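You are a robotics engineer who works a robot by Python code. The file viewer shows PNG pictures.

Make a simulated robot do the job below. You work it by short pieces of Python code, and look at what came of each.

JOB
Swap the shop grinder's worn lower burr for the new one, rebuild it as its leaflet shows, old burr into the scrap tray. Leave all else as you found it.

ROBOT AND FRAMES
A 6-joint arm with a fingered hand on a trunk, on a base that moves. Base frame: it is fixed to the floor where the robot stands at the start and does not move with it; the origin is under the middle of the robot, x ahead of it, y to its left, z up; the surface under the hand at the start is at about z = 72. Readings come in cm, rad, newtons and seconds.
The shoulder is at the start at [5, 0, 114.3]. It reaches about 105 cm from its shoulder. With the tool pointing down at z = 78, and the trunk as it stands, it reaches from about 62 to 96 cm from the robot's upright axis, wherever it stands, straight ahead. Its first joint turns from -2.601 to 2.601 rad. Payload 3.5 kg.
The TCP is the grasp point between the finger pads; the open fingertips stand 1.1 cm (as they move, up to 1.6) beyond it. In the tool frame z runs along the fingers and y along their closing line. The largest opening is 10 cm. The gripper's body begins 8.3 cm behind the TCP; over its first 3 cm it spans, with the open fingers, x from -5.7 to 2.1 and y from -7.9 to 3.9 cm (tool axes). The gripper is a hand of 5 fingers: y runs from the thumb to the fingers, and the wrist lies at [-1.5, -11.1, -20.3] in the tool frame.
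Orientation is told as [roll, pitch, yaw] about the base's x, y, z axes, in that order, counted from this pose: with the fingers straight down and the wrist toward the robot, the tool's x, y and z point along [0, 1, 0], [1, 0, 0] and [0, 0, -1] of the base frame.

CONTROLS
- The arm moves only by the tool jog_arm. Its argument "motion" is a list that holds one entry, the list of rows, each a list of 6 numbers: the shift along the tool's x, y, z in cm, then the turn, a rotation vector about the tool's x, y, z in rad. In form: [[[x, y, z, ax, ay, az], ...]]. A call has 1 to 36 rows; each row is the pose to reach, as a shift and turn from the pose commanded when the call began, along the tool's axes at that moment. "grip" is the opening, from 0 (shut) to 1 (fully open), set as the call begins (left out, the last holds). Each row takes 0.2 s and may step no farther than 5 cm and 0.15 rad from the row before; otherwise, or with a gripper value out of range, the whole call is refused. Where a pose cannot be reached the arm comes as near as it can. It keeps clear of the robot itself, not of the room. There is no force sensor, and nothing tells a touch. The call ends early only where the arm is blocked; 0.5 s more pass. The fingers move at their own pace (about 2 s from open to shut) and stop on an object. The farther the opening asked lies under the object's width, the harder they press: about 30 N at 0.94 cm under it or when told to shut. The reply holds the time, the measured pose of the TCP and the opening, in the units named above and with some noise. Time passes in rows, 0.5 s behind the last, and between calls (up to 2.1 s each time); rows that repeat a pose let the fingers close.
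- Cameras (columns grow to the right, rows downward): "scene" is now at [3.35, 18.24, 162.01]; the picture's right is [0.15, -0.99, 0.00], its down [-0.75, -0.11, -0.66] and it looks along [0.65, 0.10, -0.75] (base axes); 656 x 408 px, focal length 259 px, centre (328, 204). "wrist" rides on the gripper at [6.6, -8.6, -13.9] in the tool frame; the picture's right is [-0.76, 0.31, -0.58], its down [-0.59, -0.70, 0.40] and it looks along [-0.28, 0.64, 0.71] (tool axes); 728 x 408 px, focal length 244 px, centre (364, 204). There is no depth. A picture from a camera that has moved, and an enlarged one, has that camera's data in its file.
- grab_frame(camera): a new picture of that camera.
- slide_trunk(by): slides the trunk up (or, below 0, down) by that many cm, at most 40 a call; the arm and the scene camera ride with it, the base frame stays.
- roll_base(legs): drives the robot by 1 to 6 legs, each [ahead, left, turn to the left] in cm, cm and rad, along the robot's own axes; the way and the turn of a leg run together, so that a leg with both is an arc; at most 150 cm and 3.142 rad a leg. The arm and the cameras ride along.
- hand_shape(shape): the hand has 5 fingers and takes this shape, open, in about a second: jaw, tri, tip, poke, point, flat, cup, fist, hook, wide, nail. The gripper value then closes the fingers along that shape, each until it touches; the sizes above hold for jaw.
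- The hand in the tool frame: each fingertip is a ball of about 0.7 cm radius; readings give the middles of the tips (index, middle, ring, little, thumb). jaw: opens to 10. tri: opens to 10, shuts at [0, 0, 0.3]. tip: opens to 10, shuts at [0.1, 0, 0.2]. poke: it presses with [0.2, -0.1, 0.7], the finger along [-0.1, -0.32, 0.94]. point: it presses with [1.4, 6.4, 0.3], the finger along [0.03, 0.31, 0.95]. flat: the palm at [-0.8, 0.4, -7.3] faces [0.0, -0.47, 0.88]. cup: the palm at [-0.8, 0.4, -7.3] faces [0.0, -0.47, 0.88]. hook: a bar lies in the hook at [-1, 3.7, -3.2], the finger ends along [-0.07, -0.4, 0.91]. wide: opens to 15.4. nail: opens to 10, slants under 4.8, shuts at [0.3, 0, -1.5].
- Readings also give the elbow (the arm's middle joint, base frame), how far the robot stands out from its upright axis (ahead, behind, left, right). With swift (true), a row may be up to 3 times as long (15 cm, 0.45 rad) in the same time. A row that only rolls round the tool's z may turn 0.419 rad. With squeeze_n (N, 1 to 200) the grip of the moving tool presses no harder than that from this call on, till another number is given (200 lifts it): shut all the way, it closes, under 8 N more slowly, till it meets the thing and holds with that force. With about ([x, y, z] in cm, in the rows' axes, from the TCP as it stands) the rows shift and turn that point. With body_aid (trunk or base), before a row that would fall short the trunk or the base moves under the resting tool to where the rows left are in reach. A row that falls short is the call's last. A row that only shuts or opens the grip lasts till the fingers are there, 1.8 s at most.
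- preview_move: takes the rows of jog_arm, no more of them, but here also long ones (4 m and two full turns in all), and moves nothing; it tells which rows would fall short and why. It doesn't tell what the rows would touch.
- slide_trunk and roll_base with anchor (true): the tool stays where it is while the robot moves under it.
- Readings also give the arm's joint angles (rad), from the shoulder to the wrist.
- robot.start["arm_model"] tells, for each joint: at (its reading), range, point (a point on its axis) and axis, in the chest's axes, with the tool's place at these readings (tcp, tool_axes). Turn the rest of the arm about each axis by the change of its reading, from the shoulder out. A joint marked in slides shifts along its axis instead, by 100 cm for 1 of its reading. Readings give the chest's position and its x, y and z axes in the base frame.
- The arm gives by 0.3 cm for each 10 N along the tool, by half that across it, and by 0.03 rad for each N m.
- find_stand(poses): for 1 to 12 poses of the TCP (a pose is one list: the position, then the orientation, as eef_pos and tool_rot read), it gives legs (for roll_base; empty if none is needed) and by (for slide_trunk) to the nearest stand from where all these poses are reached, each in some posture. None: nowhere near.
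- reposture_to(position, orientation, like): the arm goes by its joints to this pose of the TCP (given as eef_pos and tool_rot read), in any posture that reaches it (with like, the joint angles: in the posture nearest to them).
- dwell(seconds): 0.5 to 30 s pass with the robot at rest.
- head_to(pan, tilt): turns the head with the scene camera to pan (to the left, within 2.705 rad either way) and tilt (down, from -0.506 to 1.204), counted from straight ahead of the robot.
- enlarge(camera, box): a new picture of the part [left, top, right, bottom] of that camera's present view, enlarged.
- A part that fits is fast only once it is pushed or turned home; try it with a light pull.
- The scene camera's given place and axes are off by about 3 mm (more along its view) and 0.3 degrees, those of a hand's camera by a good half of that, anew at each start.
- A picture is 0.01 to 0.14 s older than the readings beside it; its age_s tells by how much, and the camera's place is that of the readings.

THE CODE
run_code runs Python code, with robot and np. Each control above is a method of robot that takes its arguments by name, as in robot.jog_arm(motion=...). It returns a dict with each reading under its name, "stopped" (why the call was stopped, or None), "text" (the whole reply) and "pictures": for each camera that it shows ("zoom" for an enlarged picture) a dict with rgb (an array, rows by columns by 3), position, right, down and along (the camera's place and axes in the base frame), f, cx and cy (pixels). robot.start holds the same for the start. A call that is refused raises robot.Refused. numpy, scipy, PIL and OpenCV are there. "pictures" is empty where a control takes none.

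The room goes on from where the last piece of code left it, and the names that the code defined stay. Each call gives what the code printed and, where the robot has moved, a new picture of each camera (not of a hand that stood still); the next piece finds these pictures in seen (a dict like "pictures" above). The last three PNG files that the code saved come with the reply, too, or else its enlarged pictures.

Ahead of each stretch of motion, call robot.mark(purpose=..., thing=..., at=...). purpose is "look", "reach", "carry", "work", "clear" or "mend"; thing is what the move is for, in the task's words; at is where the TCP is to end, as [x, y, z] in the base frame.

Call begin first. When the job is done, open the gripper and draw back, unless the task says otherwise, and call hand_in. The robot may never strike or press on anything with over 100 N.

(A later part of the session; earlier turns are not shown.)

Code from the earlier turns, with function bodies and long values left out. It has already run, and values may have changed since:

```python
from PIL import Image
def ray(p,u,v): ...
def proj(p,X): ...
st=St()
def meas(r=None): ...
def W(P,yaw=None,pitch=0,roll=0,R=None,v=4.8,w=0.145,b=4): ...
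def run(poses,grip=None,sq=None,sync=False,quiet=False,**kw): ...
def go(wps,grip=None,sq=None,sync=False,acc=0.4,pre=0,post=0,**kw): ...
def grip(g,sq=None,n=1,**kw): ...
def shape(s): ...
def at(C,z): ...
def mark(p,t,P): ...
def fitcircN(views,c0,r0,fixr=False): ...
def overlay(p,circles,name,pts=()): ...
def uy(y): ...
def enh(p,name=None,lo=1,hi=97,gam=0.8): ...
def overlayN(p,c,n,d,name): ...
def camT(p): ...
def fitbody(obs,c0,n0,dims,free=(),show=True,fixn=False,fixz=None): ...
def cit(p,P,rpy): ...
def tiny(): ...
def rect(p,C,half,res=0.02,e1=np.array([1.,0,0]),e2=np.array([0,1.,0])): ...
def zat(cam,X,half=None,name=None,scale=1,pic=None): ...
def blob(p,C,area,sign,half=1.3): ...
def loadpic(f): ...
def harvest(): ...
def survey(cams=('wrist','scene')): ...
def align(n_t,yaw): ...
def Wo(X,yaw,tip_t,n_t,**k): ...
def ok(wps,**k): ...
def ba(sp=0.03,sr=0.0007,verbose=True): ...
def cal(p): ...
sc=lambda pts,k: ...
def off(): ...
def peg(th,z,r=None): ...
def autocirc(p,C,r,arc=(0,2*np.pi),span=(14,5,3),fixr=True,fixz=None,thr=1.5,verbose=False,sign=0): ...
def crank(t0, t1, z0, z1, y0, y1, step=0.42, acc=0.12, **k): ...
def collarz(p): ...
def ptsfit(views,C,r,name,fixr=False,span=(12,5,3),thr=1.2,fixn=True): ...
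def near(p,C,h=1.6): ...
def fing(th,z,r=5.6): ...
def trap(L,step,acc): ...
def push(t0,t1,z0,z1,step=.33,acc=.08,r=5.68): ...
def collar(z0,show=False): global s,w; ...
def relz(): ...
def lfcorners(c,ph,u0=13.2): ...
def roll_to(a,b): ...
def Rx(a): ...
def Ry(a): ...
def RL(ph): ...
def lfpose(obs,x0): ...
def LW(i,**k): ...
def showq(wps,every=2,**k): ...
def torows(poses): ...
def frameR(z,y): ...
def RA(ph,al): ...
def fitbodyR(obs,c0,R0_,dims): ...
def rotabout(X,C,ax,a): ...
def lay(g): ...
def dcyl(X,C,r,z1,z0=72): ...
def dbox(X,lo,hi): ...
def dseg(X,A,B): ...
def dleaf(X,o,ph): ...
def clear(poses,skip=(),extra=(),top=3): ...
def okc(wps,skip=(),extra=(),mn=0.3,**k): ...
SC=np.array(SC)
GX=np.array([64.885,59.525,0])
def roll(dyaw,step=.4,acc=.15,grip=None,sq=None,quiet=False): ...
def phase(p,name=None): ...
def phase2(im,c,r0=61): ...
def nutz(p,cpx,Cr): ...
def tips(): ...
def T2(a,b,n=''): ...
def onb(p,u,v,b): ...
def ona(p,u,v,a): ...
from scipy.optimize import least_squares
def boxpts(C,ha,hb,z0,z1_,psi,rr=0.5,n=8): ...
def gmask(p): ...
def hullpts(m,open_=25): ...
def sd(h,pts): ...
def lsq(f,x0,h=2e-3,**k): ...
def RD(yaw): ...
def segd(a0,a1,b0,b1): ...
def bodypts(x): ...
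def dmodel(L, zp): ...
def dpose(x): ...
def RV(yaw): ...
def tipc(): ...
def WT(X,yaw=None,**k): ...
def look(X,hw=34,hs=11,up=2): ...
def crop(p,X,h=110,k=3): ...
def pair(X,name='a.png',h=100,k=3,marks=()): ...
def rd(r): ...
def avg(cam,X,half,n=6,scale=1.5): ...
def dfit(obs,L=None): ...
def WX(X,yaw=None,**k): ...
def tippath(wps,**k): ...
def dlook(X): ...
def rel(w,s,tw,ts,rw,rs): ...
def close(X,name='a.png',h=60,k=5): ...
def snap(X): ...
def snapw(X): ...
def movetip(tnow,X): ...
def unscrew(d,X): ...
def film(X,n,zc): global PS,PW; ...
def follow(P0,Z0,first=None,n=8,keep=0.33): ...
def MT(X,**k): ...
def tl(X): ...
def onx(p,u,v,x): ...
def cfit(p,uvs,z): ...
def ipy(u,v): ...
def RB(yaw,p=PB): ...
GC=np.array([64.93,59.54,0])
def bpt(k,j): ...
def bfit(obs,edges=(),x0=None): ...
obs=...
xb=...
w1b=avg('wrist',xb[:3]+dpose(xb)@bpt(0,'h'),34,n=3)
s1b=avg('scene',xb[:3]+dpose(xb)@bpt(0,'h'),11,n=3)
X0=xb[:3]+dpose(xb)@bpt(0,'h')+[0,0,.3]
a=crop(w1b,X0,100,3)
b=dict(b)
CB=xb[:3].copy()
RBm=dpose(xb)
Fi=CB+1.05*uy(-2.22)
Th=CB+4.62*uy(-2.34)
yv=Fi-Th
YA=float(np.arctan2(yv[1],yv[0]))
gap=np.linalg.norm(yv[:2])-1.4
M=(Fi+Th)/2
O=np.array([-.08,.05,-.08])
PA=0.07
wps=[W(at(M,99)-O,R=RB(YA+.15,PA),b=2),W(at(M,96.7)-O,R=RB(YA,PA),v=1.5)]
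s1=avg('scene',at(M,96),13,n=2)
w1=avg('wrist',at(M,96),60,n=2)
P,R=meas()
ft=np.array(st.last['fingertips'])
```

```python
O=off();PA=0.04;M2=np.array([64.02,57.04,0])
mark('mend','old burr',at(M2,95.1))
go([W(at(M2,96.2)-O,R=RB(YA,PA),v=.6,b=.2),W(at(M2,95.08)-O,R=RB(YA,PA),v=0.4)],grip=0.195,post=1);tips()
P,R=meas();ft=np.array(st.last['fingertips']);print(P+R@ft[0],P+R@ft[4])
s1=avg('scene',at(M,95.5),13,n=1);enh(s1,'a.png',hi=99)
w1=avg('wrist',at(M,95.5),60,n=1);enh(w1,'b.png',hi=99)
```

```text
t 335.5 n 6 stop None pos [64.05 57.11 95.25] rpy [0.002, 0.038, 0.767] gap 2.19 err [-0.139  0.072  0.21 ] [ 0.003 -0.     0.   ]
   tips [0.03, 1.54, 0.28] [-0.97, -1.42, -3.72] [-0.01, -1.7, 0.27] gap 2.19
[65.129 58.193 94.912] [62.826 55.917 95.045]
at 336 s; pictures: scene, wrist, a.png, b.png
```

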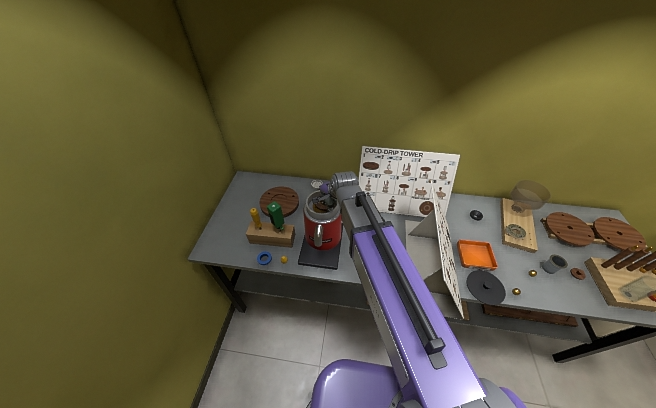

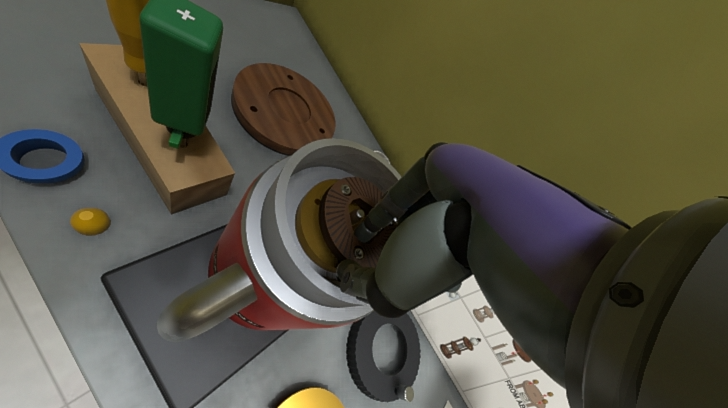

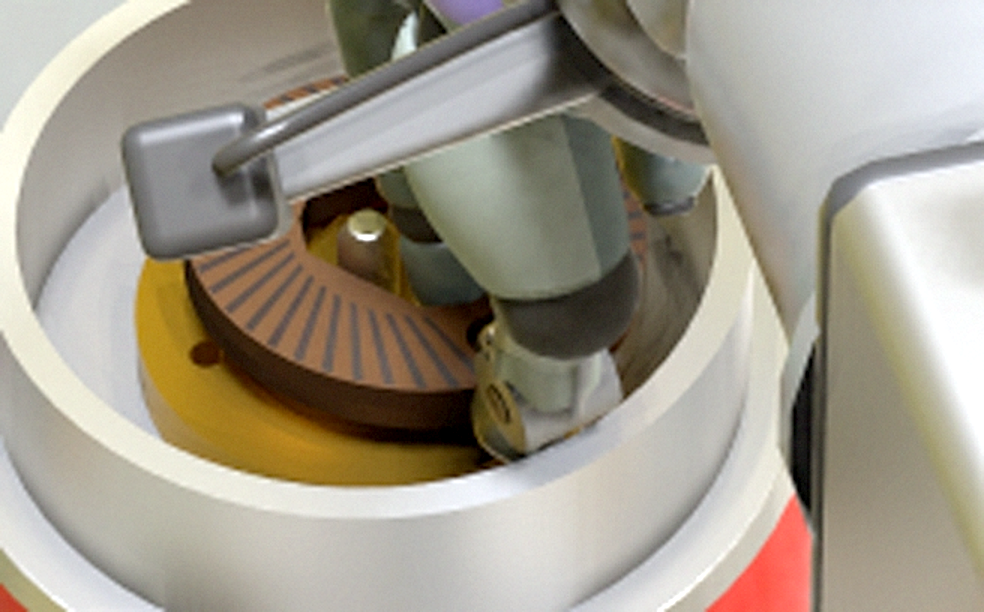

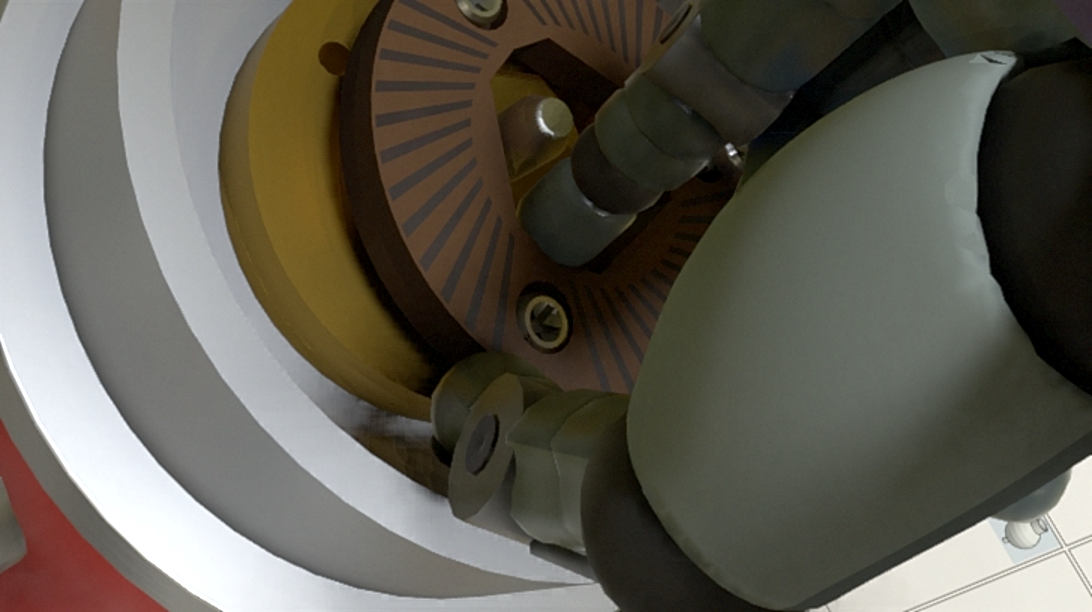

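```python
go(W(st.P+[0,0,-0.45],v=0.2),post=1);tips()
P,R=meas();ft=np.array(st.last['fingertips']);print(P+R@ft[0],P+R@ft[4])
s1=avg('scene',at(M,95.5),13,n=1);enh(s1,'a.png',hi=99)
w1=avg('wrist',at(M,95.5),60,n=1);enh(w1,'b.png',hi=99)
```

```text
t 336.5 n 4 stop None pos [64.09 57.13 95.21] rpy [0.003, 0.028, 0.769] gap 2.44 err [-0.099  0.092  0.62 ] [ 0.01  -0.007  0.002]
   tips [0.12, 1.41, 0.27] [-0.98, -1.45, -3.75] [0.02, -1.72, 0.22] gap 2.44
[65.013 58.192 94.901] [62.836 55.945 95.038]
at 337 s; pictures: scene, wrist, a.png, b.png
```

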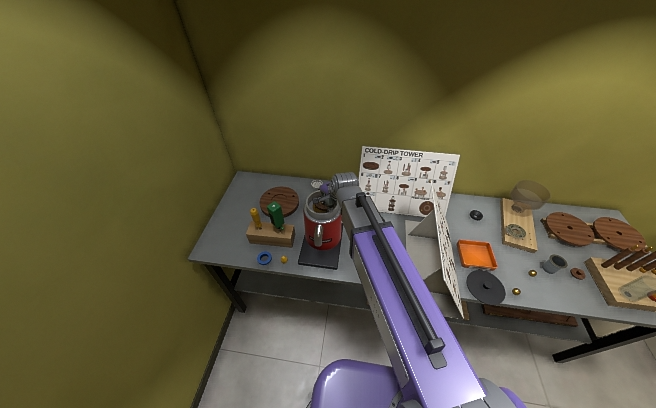

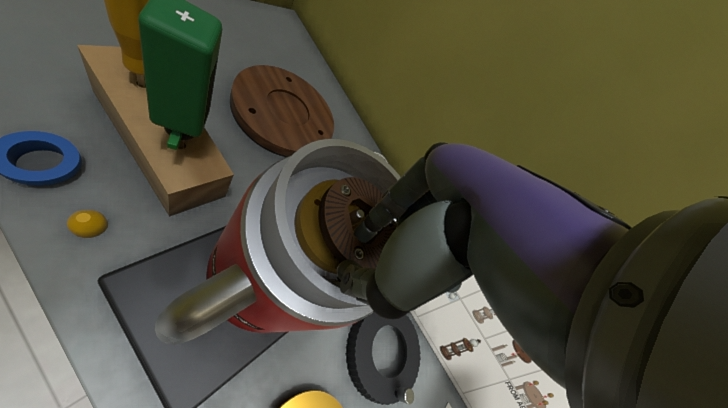

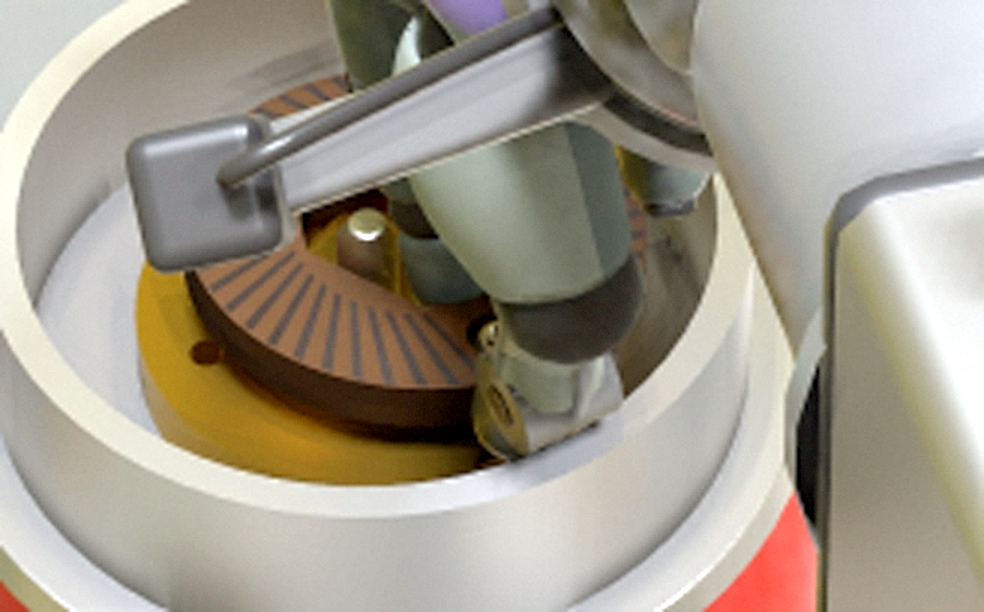

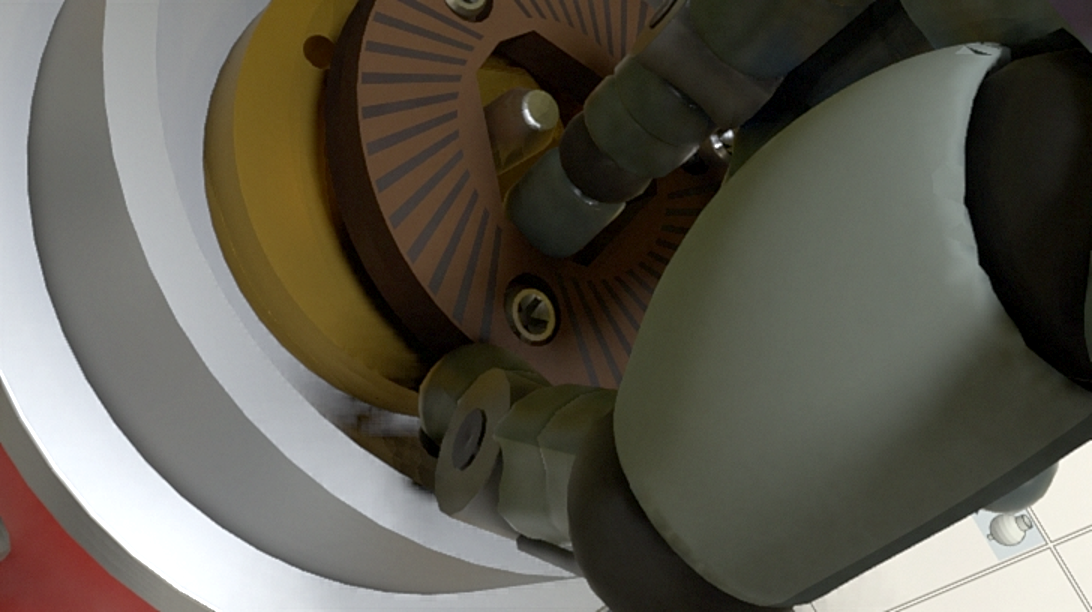

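```python
mark('carry','old burr',st.P+[0,0,1])
run([(st.P+[0,0,.3],st.R)]*3,grip=0,sq=14);tips()
go(W(st.P+[0,0,0.75],v=0.2),post=1);tips()
s1=avg('scene',at(M,95.5),13,n=1);enh(s1,'a.png',hi=99)
w1=avg('wrist',at(M,95.5),60,n=1);enh(w1,'b.png',hi=99)
```

```text
t 337.7 n 3 stop None pos [64.19 57.18 95.06] rpy [0.002, 0.034, 0.767] gap 1.12 err [0.001 0.142 0.17 ] [ 0.006 -0.003  0.   ]
   tips [0.13, 1.16, 0.34] [-0.78, -1.58, -4.69] [-0.17, -1.51, 0.28] gap 1.12
t 339.5 n 6 stop None pos [63.99 56.83 95.64] rpy [0.0, 0.043, 0.768] gap 0.01 err [-0.199 -0.208  0.   ] [-0.002  0.002  0.002]
   tips [0.73, -0.14, -0.1] [-0.8, -1.61, -4.94] [-0.27, -0.62, 0.1] gap 0.01
at 340 s; pictures: scene, wrist, a.png, b.png
```

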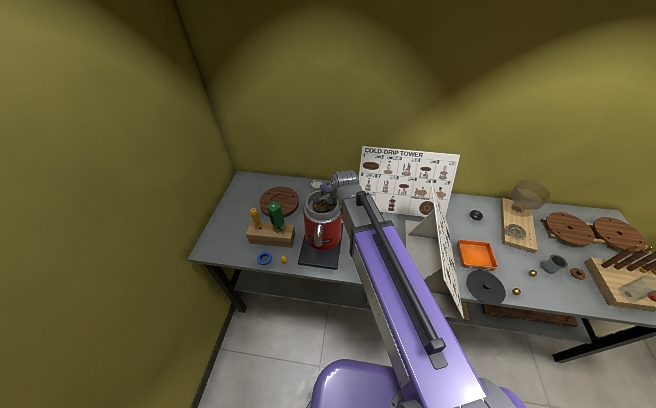

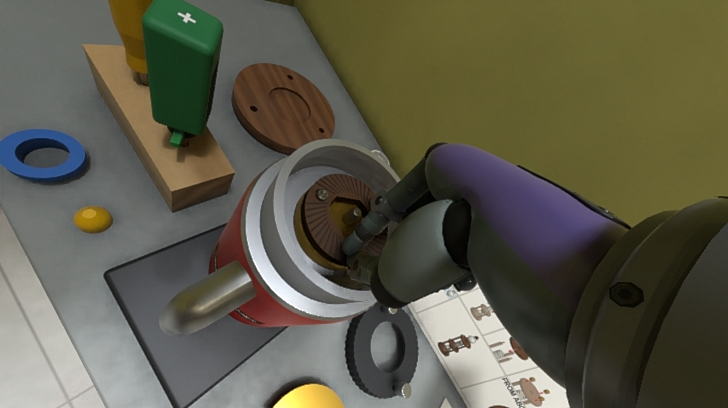

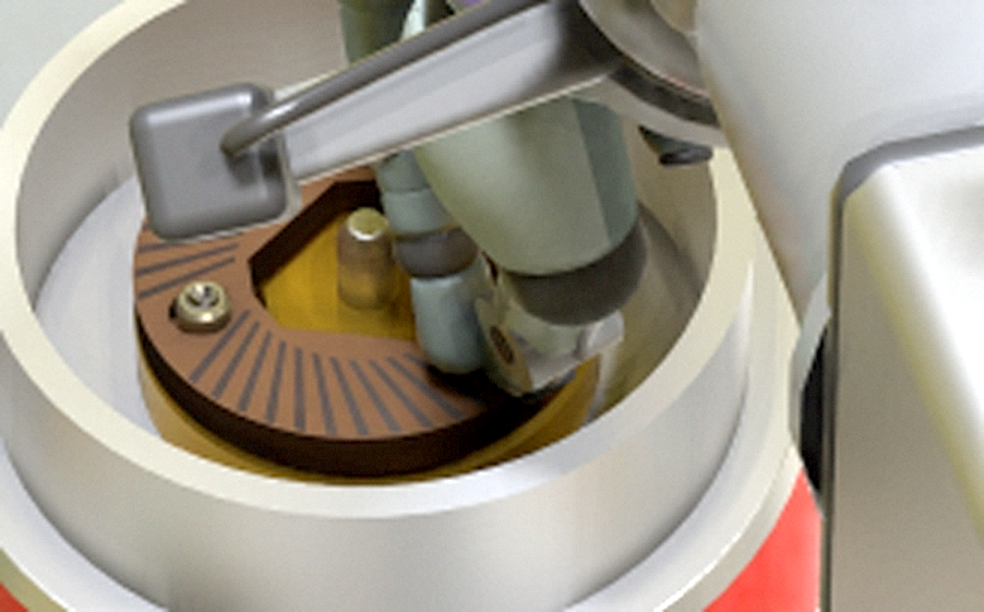

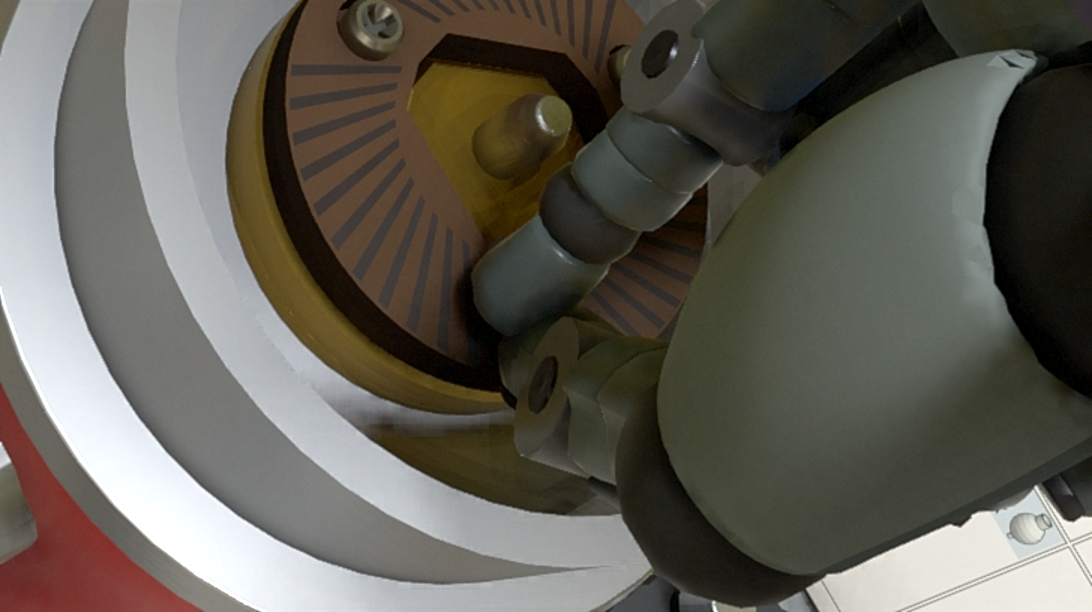

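```python
T=st.P+[0,0,3.5];mark('mend','old burr',T)
go([W(st.P+[0,0,1],v=0.5,b=0.3),W(T,v=1.5)],sq=3,post=1);tips()
s1=avg('scene',at(GX,95),11,n=2);enh(s1,'a.png',hi=99)
w1=avg('wrist',at(GX,94.5),50,n=2);enh(w1,'b.png',hi=99)
```

```text
t 341.4 n 6 stop None pos [64.02 57.07 99.2 ] rpy [0.003, 0.043, 0.769] gap 0.01 err [-0.169  0.032  0.06 ] [0.    0.004 0.002]
   tips [0.24, 0.36, 0.14] [-0.75, -1.31, -4.44] [-0.34, -0.59, 0.32] gap 0.01
at 343 s; pictures: scene, wrist, a.png, b.png
```

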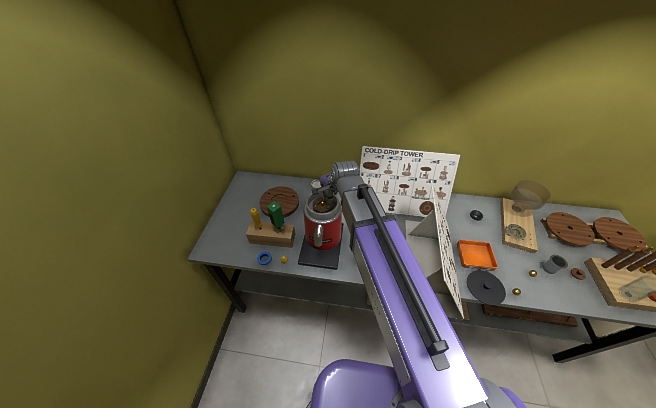

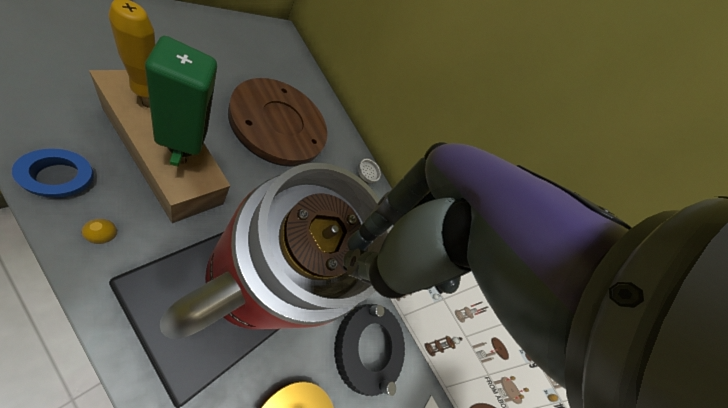

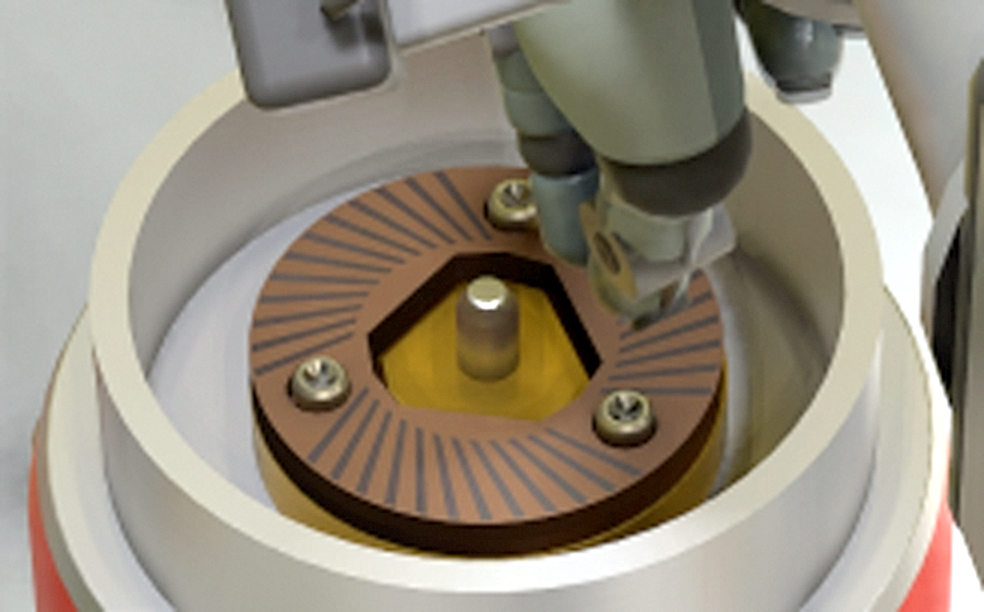

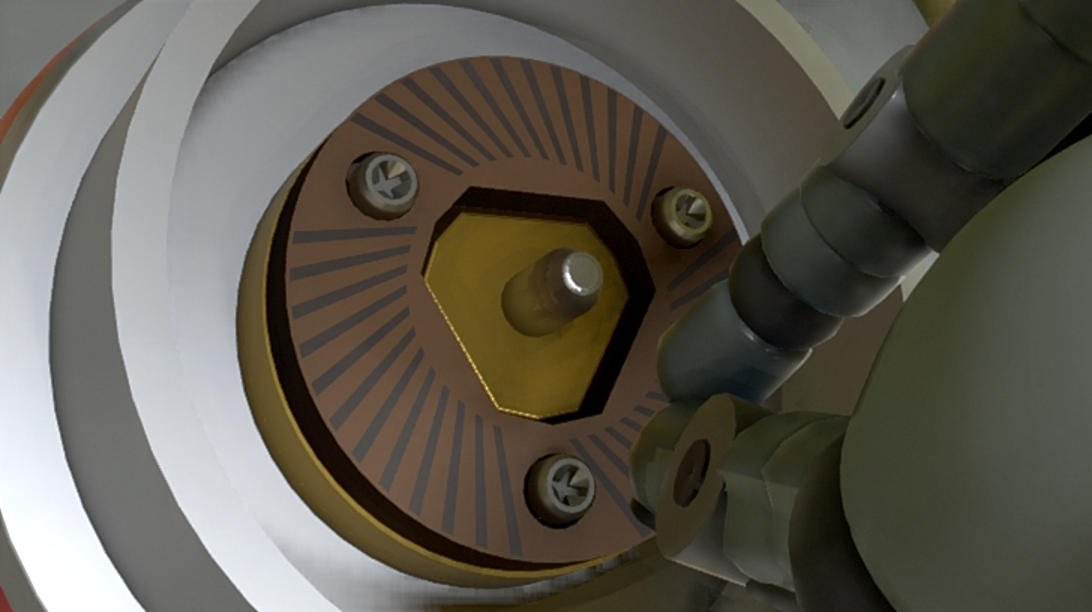

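```python
S0=at(SC[0],94.56)
mark('reach','burr screw',at(S0,94.2))
shape('nail')
O=np.array([-.1,.03,0]);YN=1.6
wps=[W(at(S0,98.3)-O,yaw=YN-.1,b=2),W(at(S0,96.0)-O,yaw=YN,v=1.2)]
go(wps,grip=0.2,post=3);tips();print(st.last['fingertips'])
s1=avg('scene',at(S0,96.5),13,n=2);enh(s1,'a.png',hi=99)
w1=avg('wrist',at(S0,96.3),60,n=2);enh(w1,'b.png',hi=99)
```

```text
t 344.0 nail 9.75 [[0.09, 5.36, -0.07], [-0.89, -1.17, -3.23], [-2.36, -1.63, -4.13], [-3.33, -1.66, -4.93], [0.05, -5.38, 0.42]] [64.01, 57.07, 99.18]
t 346.5 n 12 stop None pos [67.69 60.26 96.02] rpy [0.001, 0.001, 1.599] gap 2.03 err [-0.     0.002  0.02 ] [-0.001  0.001 -0.001]
   tips [0.33, 1.67, -1.41] [-0.87, -1.11, -3.26] [0.21, -1.89, -1.58] gap 2.03
[[0.33, 1.67, -1.41], [-0.87, -1.11, -3.26], [-2.36, -1.63, -4.13], [-3.33, -1.66, -4.93], [0.21, -1.89, -1.58]]
at 347 s; pictures: scene, wrist, a.png, b.png
```

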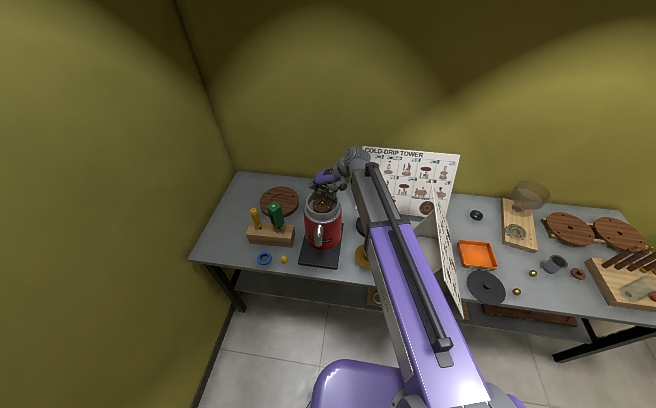

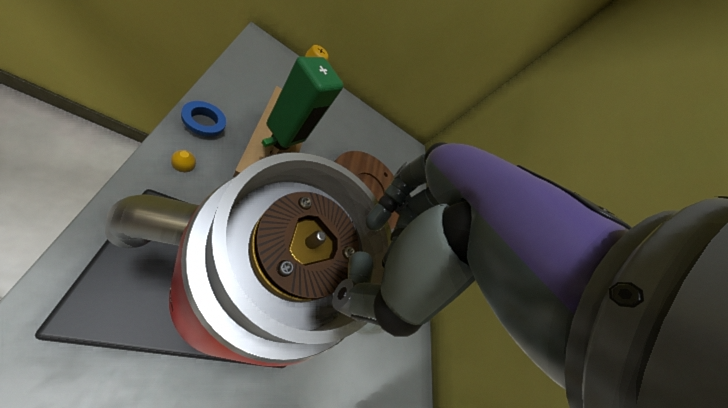

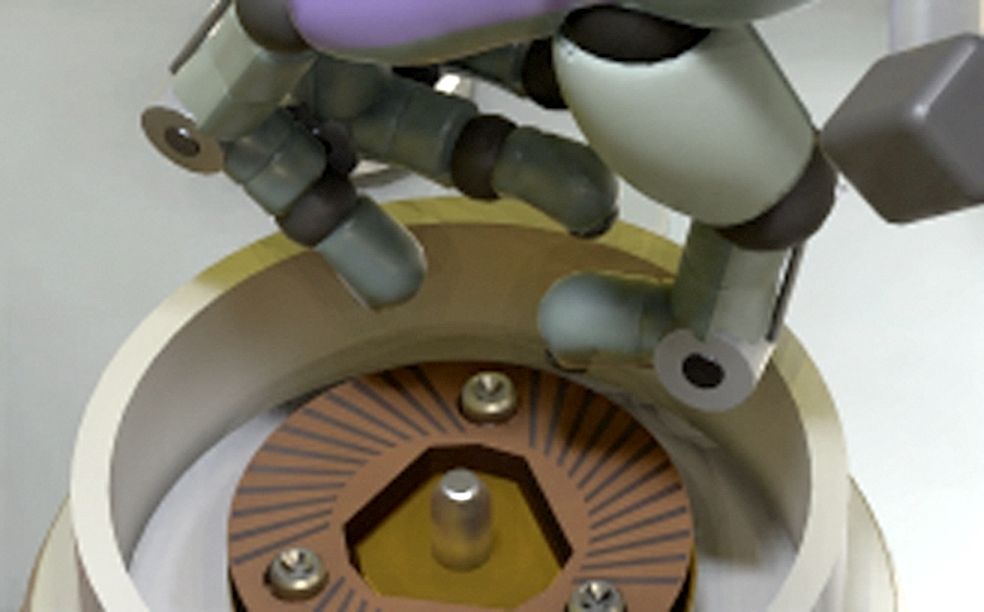

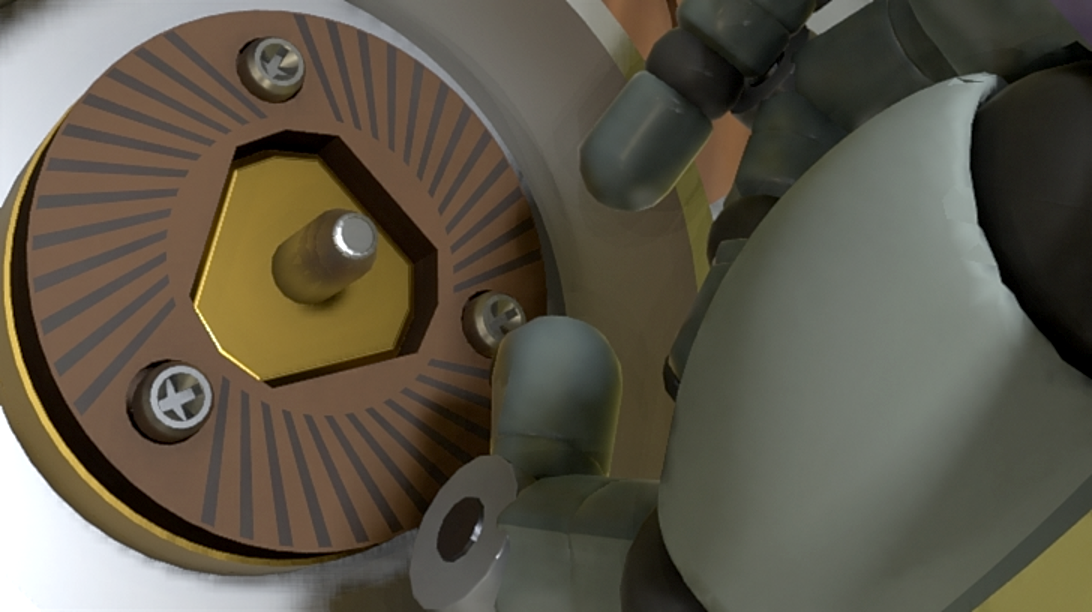

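```python
P,R=meas()
ref=T2((w1,355,236),(s1,462,485),'shaft')-np.array([GC[0],GC[1]-.03,95.78]);print('offset',ref)
for n,a,b in (('thumb IP face',(460,529),(703,371)),('thumb tip',(558,380),(586,320)),('index tip',(630,163),(385,268)),('index DIP',(695,72),(317,208)),('middle tip',(700,375),(583,200)),('screw0',(503,316),(489,388))):
    X=T2((w1,*a),(s1,*b),n);print('     tool',tl(X))
X=P+R@[.25,-1,-1]
a=crop(avg('wrist',X,34,n=3),X,200,1);b=crop(avg('scene',X,9,n=4),X,200,1)
a=crop(a,X,190,2);b=crop(b,X,190,2)
Image.fromarray(np.hstack([enh(a,hi=99.5)['rgb'],enh(b,hi=99.5)['rgb']])).save('a.png');b=dict(b);b['cx']+=760
```

```text
shaft [65.05 59.58 95.6 ] ab [78.59 40.06 95.6 ] [0.08 0.08]
offset [ 0.117  0.073 -0.179]
thumb IP face [67.22 56.35 97.52] ab [79.83 36.37 97.52] [0.05 0.05]
     tool [ 0.58 -3.89 -1.5 ]
thumb tip [67.7  58.6  97.33] ab [80.89 38.4  97.33] [0.1 0.1]
     tool [ 0.04 -1.66 -1.31]
index tip [67.44 62.   97.37] ab [81.54 41.75 97.37] [0.12 0.12]
     tool [ 0.2   1.75 -1.35]
index DIP [67.28 63.09 98.46] ab [81.68 42.84 98.46] [0.13 0.13]
     tool [ 0.33  2.84 -2.44]
middle tip [68.83 59.11 98.67] ab [82.11 38.59 98.67] [0. 0.]
     tool [-1.1  -1.19 -2.65]
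screw0 [67.7  60.33 94.92] ab [81.35 40.07 94.92] [0.08 0.08]
     tool [-0.02  0.07  1.1 ]
at 347 s; pictures: a.png
```

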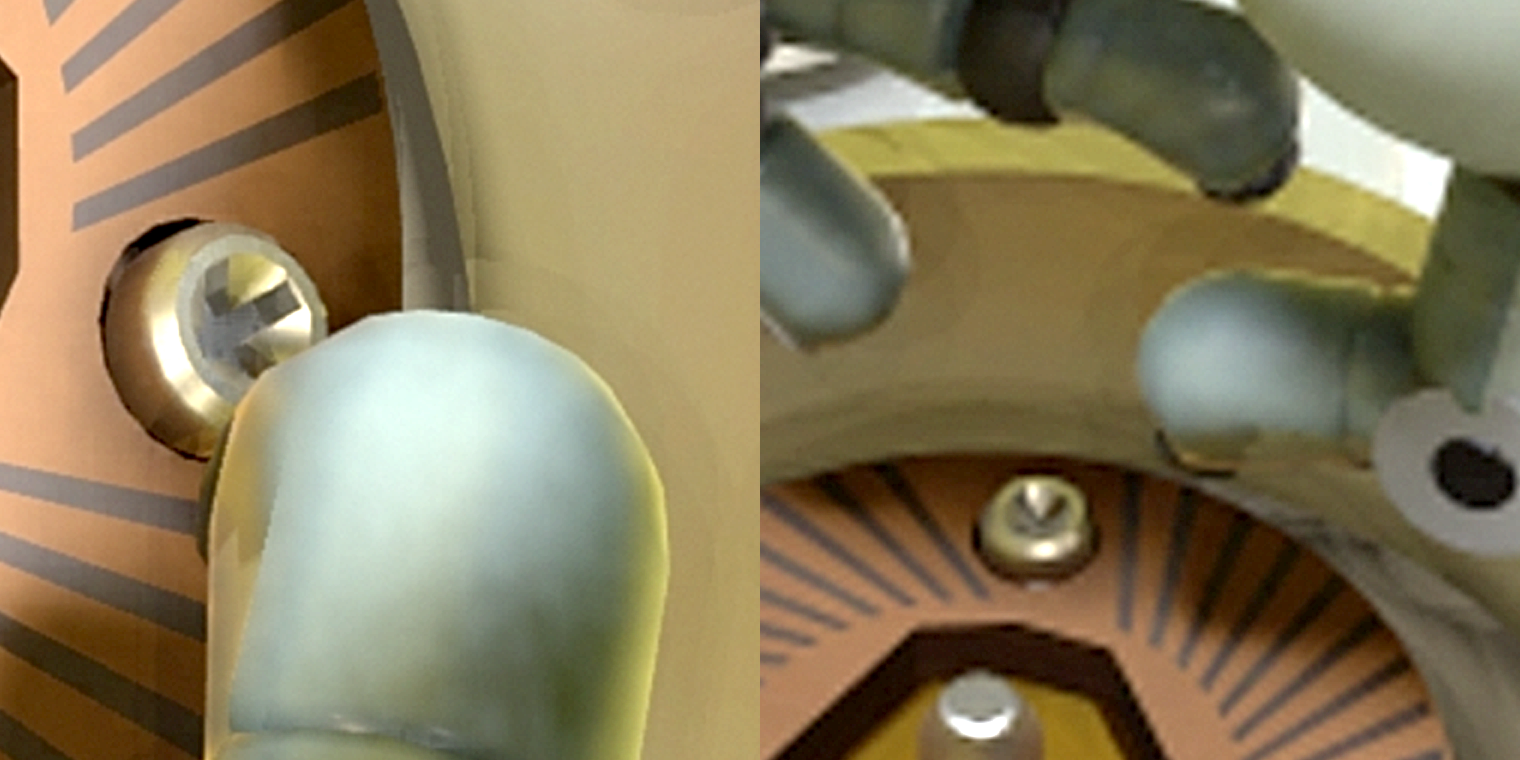

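```python
PN=0.04;YN=1.52
# pinch point (tool) from the pictures, and the screw as seen
NP=np.array([0.12,0.08,-0.57]);Sseen=P+R@np.array([-0.02,0.07,1.5]);O=off()
def NW(X,yaw,**k):
    Rn=RB(yaw,PN);return W(np.array(X)-Rn@NP-O,R=Rn,**k)
print(Sseen)
mark('reach','burr screw',NW(Sseen,YN)['P'])
go([NW(Sseen+[0,0,.8],YN,v=.8,b=.2),NW(Sseen+[0,0,-.15],YN,v=.4)],post=1);tips()
X=Sseen+[0,0,.5]
def duo(X,name='a.png',hw=34,hs=9,h=190,k=2):
    a=crop(avg('wrist',X,hw,n=2),X,h,k);b=crop(avg('scene',X,hs,n=3),X,h,k)
    Image.fromarray(np.hstack([enh(a,hi=99.5)['rgb'],enh(b,hi=99.5)['rgb']])).save(name);b=dict(b);b['cx']+=2*h*k;return a,b
a,b=duo(X)
```

```text
[67.707 60.329 94.52 ]
t 347.8 n 6 stop None pos [67.76 60.33 93.89] rpy [-0.001, 0.041, 1.517] gap 2.07 err [-0.061  0.112  0.106] [-0.001 -0.001 -0.003]
   tips [0.34, 1.72, -1.48] [-0.87, -1.11, -3.26] [0.21, -1.89, -1.58] gap 2.07
at 348 s; pictures: scene, wrist, a.png
```

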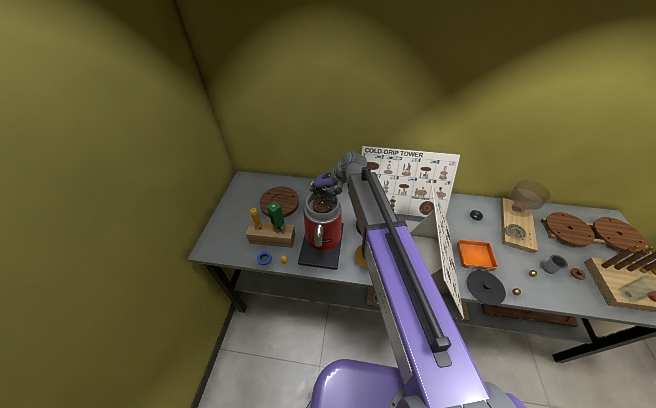

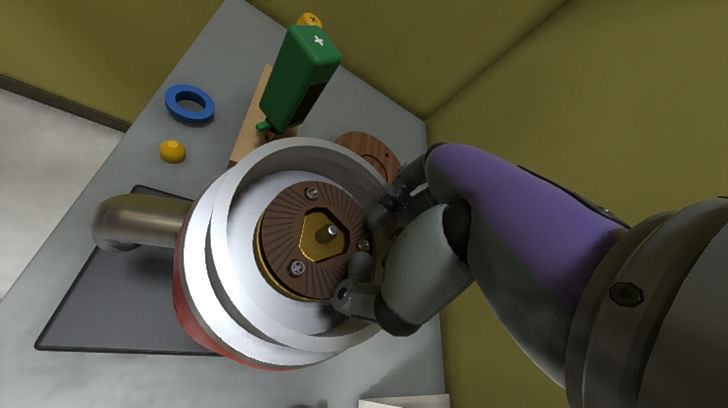

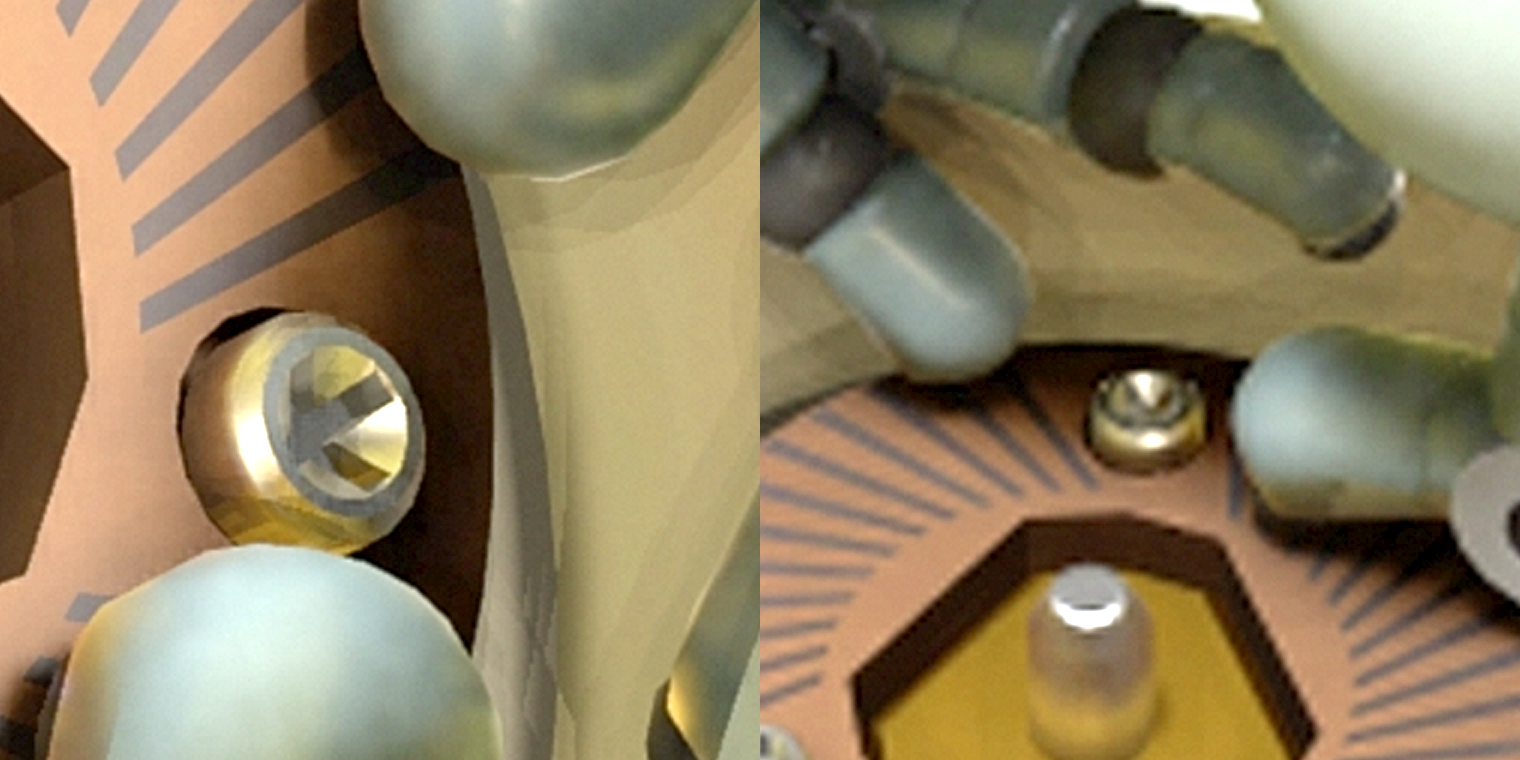

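```python
T=st.P-0.12*uy(YN)+[0,0,-.22]
run([(T,st.R)])
grip(0,5,n=5);tips()
a,b=duo(X)
```

```text
t 348.3 n 1 stop None pos [67.72 60.3  93.91] rpy [-0.001, 0.038, 1.515] gap 2.06 err [-0.095  0.201  0.346] [ 0.002 -0.001 -0.005]
t 350.4 n 5 stop None pos [67.78 60.29 93.76] rpy [-0.001, 0.041, 1.517] gap 0.18 err [-0.035  0.191  0.196] [-0.001 -0.001 -0.003]
   tips [0.53, 0.64, -1.51] [-0.93, -1.51, -4.37] [0.31, -0.99, -1.54] gap 0.18
at 350 s; pictures: scene, wrist, a.png
```

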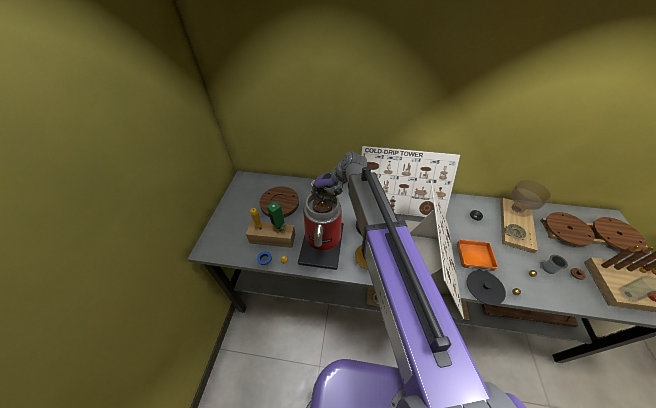

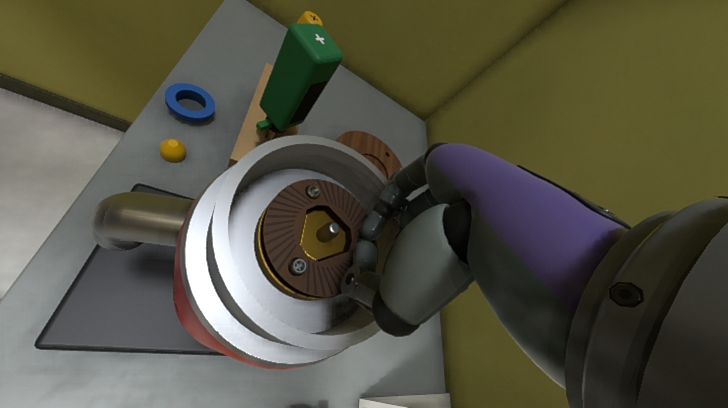

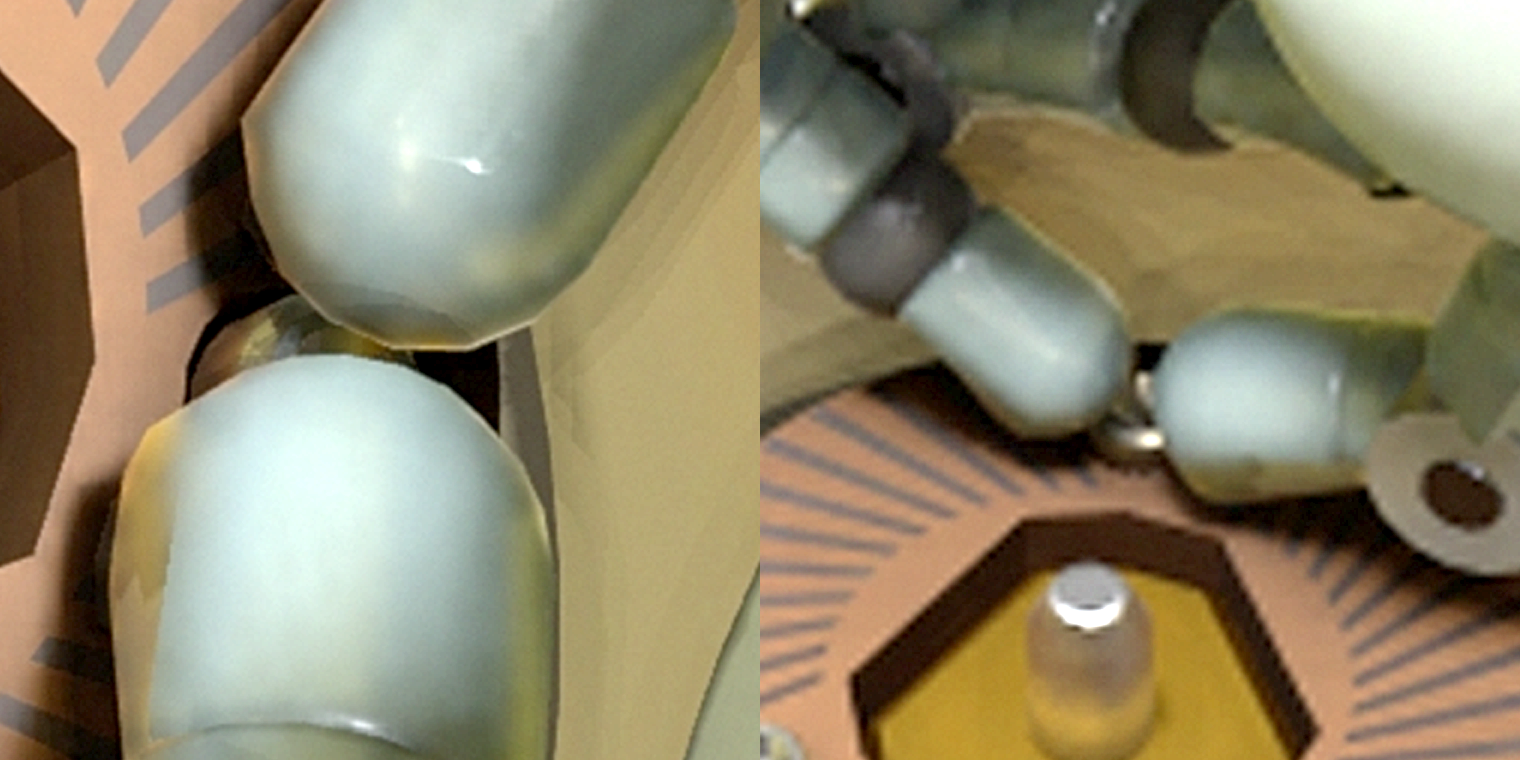

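```python
mark('carry','burr screw',st.P+[0,0,1.1])
go(W(st.P+[0,0,1.05],v=.55),post=1);tips()
a,b=duo(X+[0,0,.4])
```

```text
t 351.6 n 4 stop None pos [67.62 60.01 94.34] rpy [0.003, 0.042, 1.516] gap 0.0 err [-0.195 -0.089 -0.274] [-0.002  0.003 -0.004]
   tips [0.49, 0.54, -1.71] [-0.82, -1.64, -4.7] [0.24, -0.78, -1.66] gap 0.0
at 352 s; pictures: scene, wrist, a.png
```

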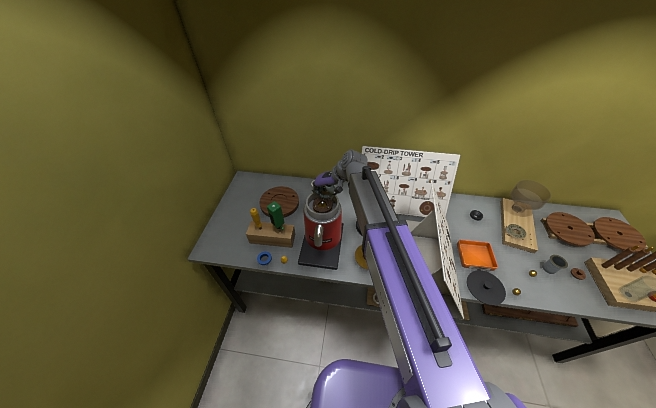

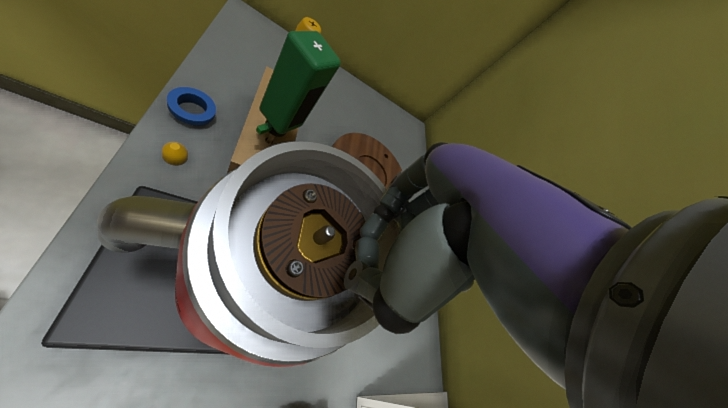

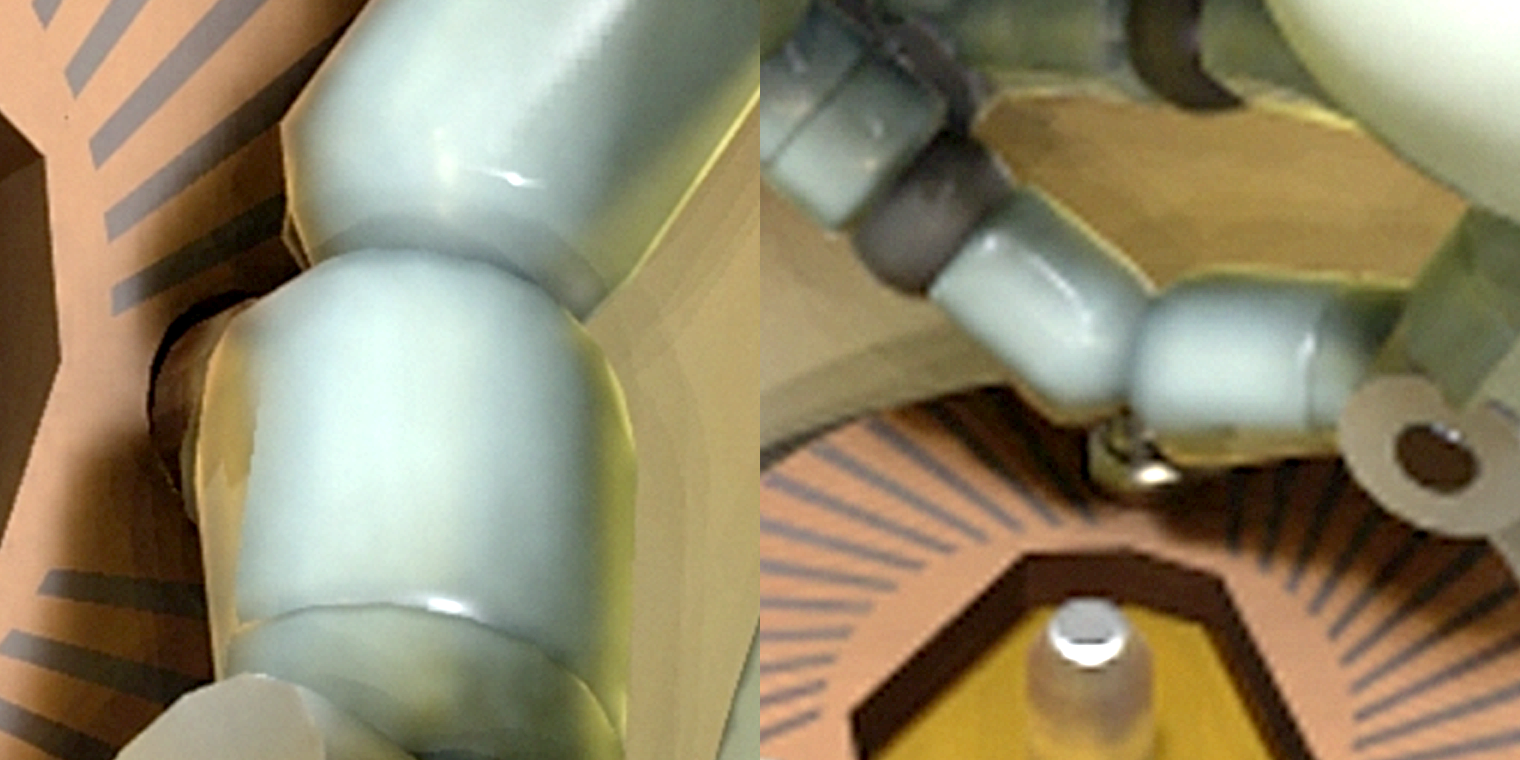

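```python
P,R=meas()
sh_=T2((a,60,130),(b,1090,620),'x') if False else None
A_=avg('wrist',at(GX,95.5)+[1.5,0,0],45,n=2);B_=avg('scene',at(GX,95.5)+[1.5,0,0],11,n=4)
enh(A_,'a.png',hi=99.5);enh(B_,'b.png',hi=99.5)
C_=avg('scene',at(S0,95.4),6,n=8,scale=2);enh(C_,'c.png',hi=99.5);print(C_['f'],B_['f'])
```

```text
8274.4 6205.799999999999
at 352 s; pictures: a.png, b.png, c.png
```

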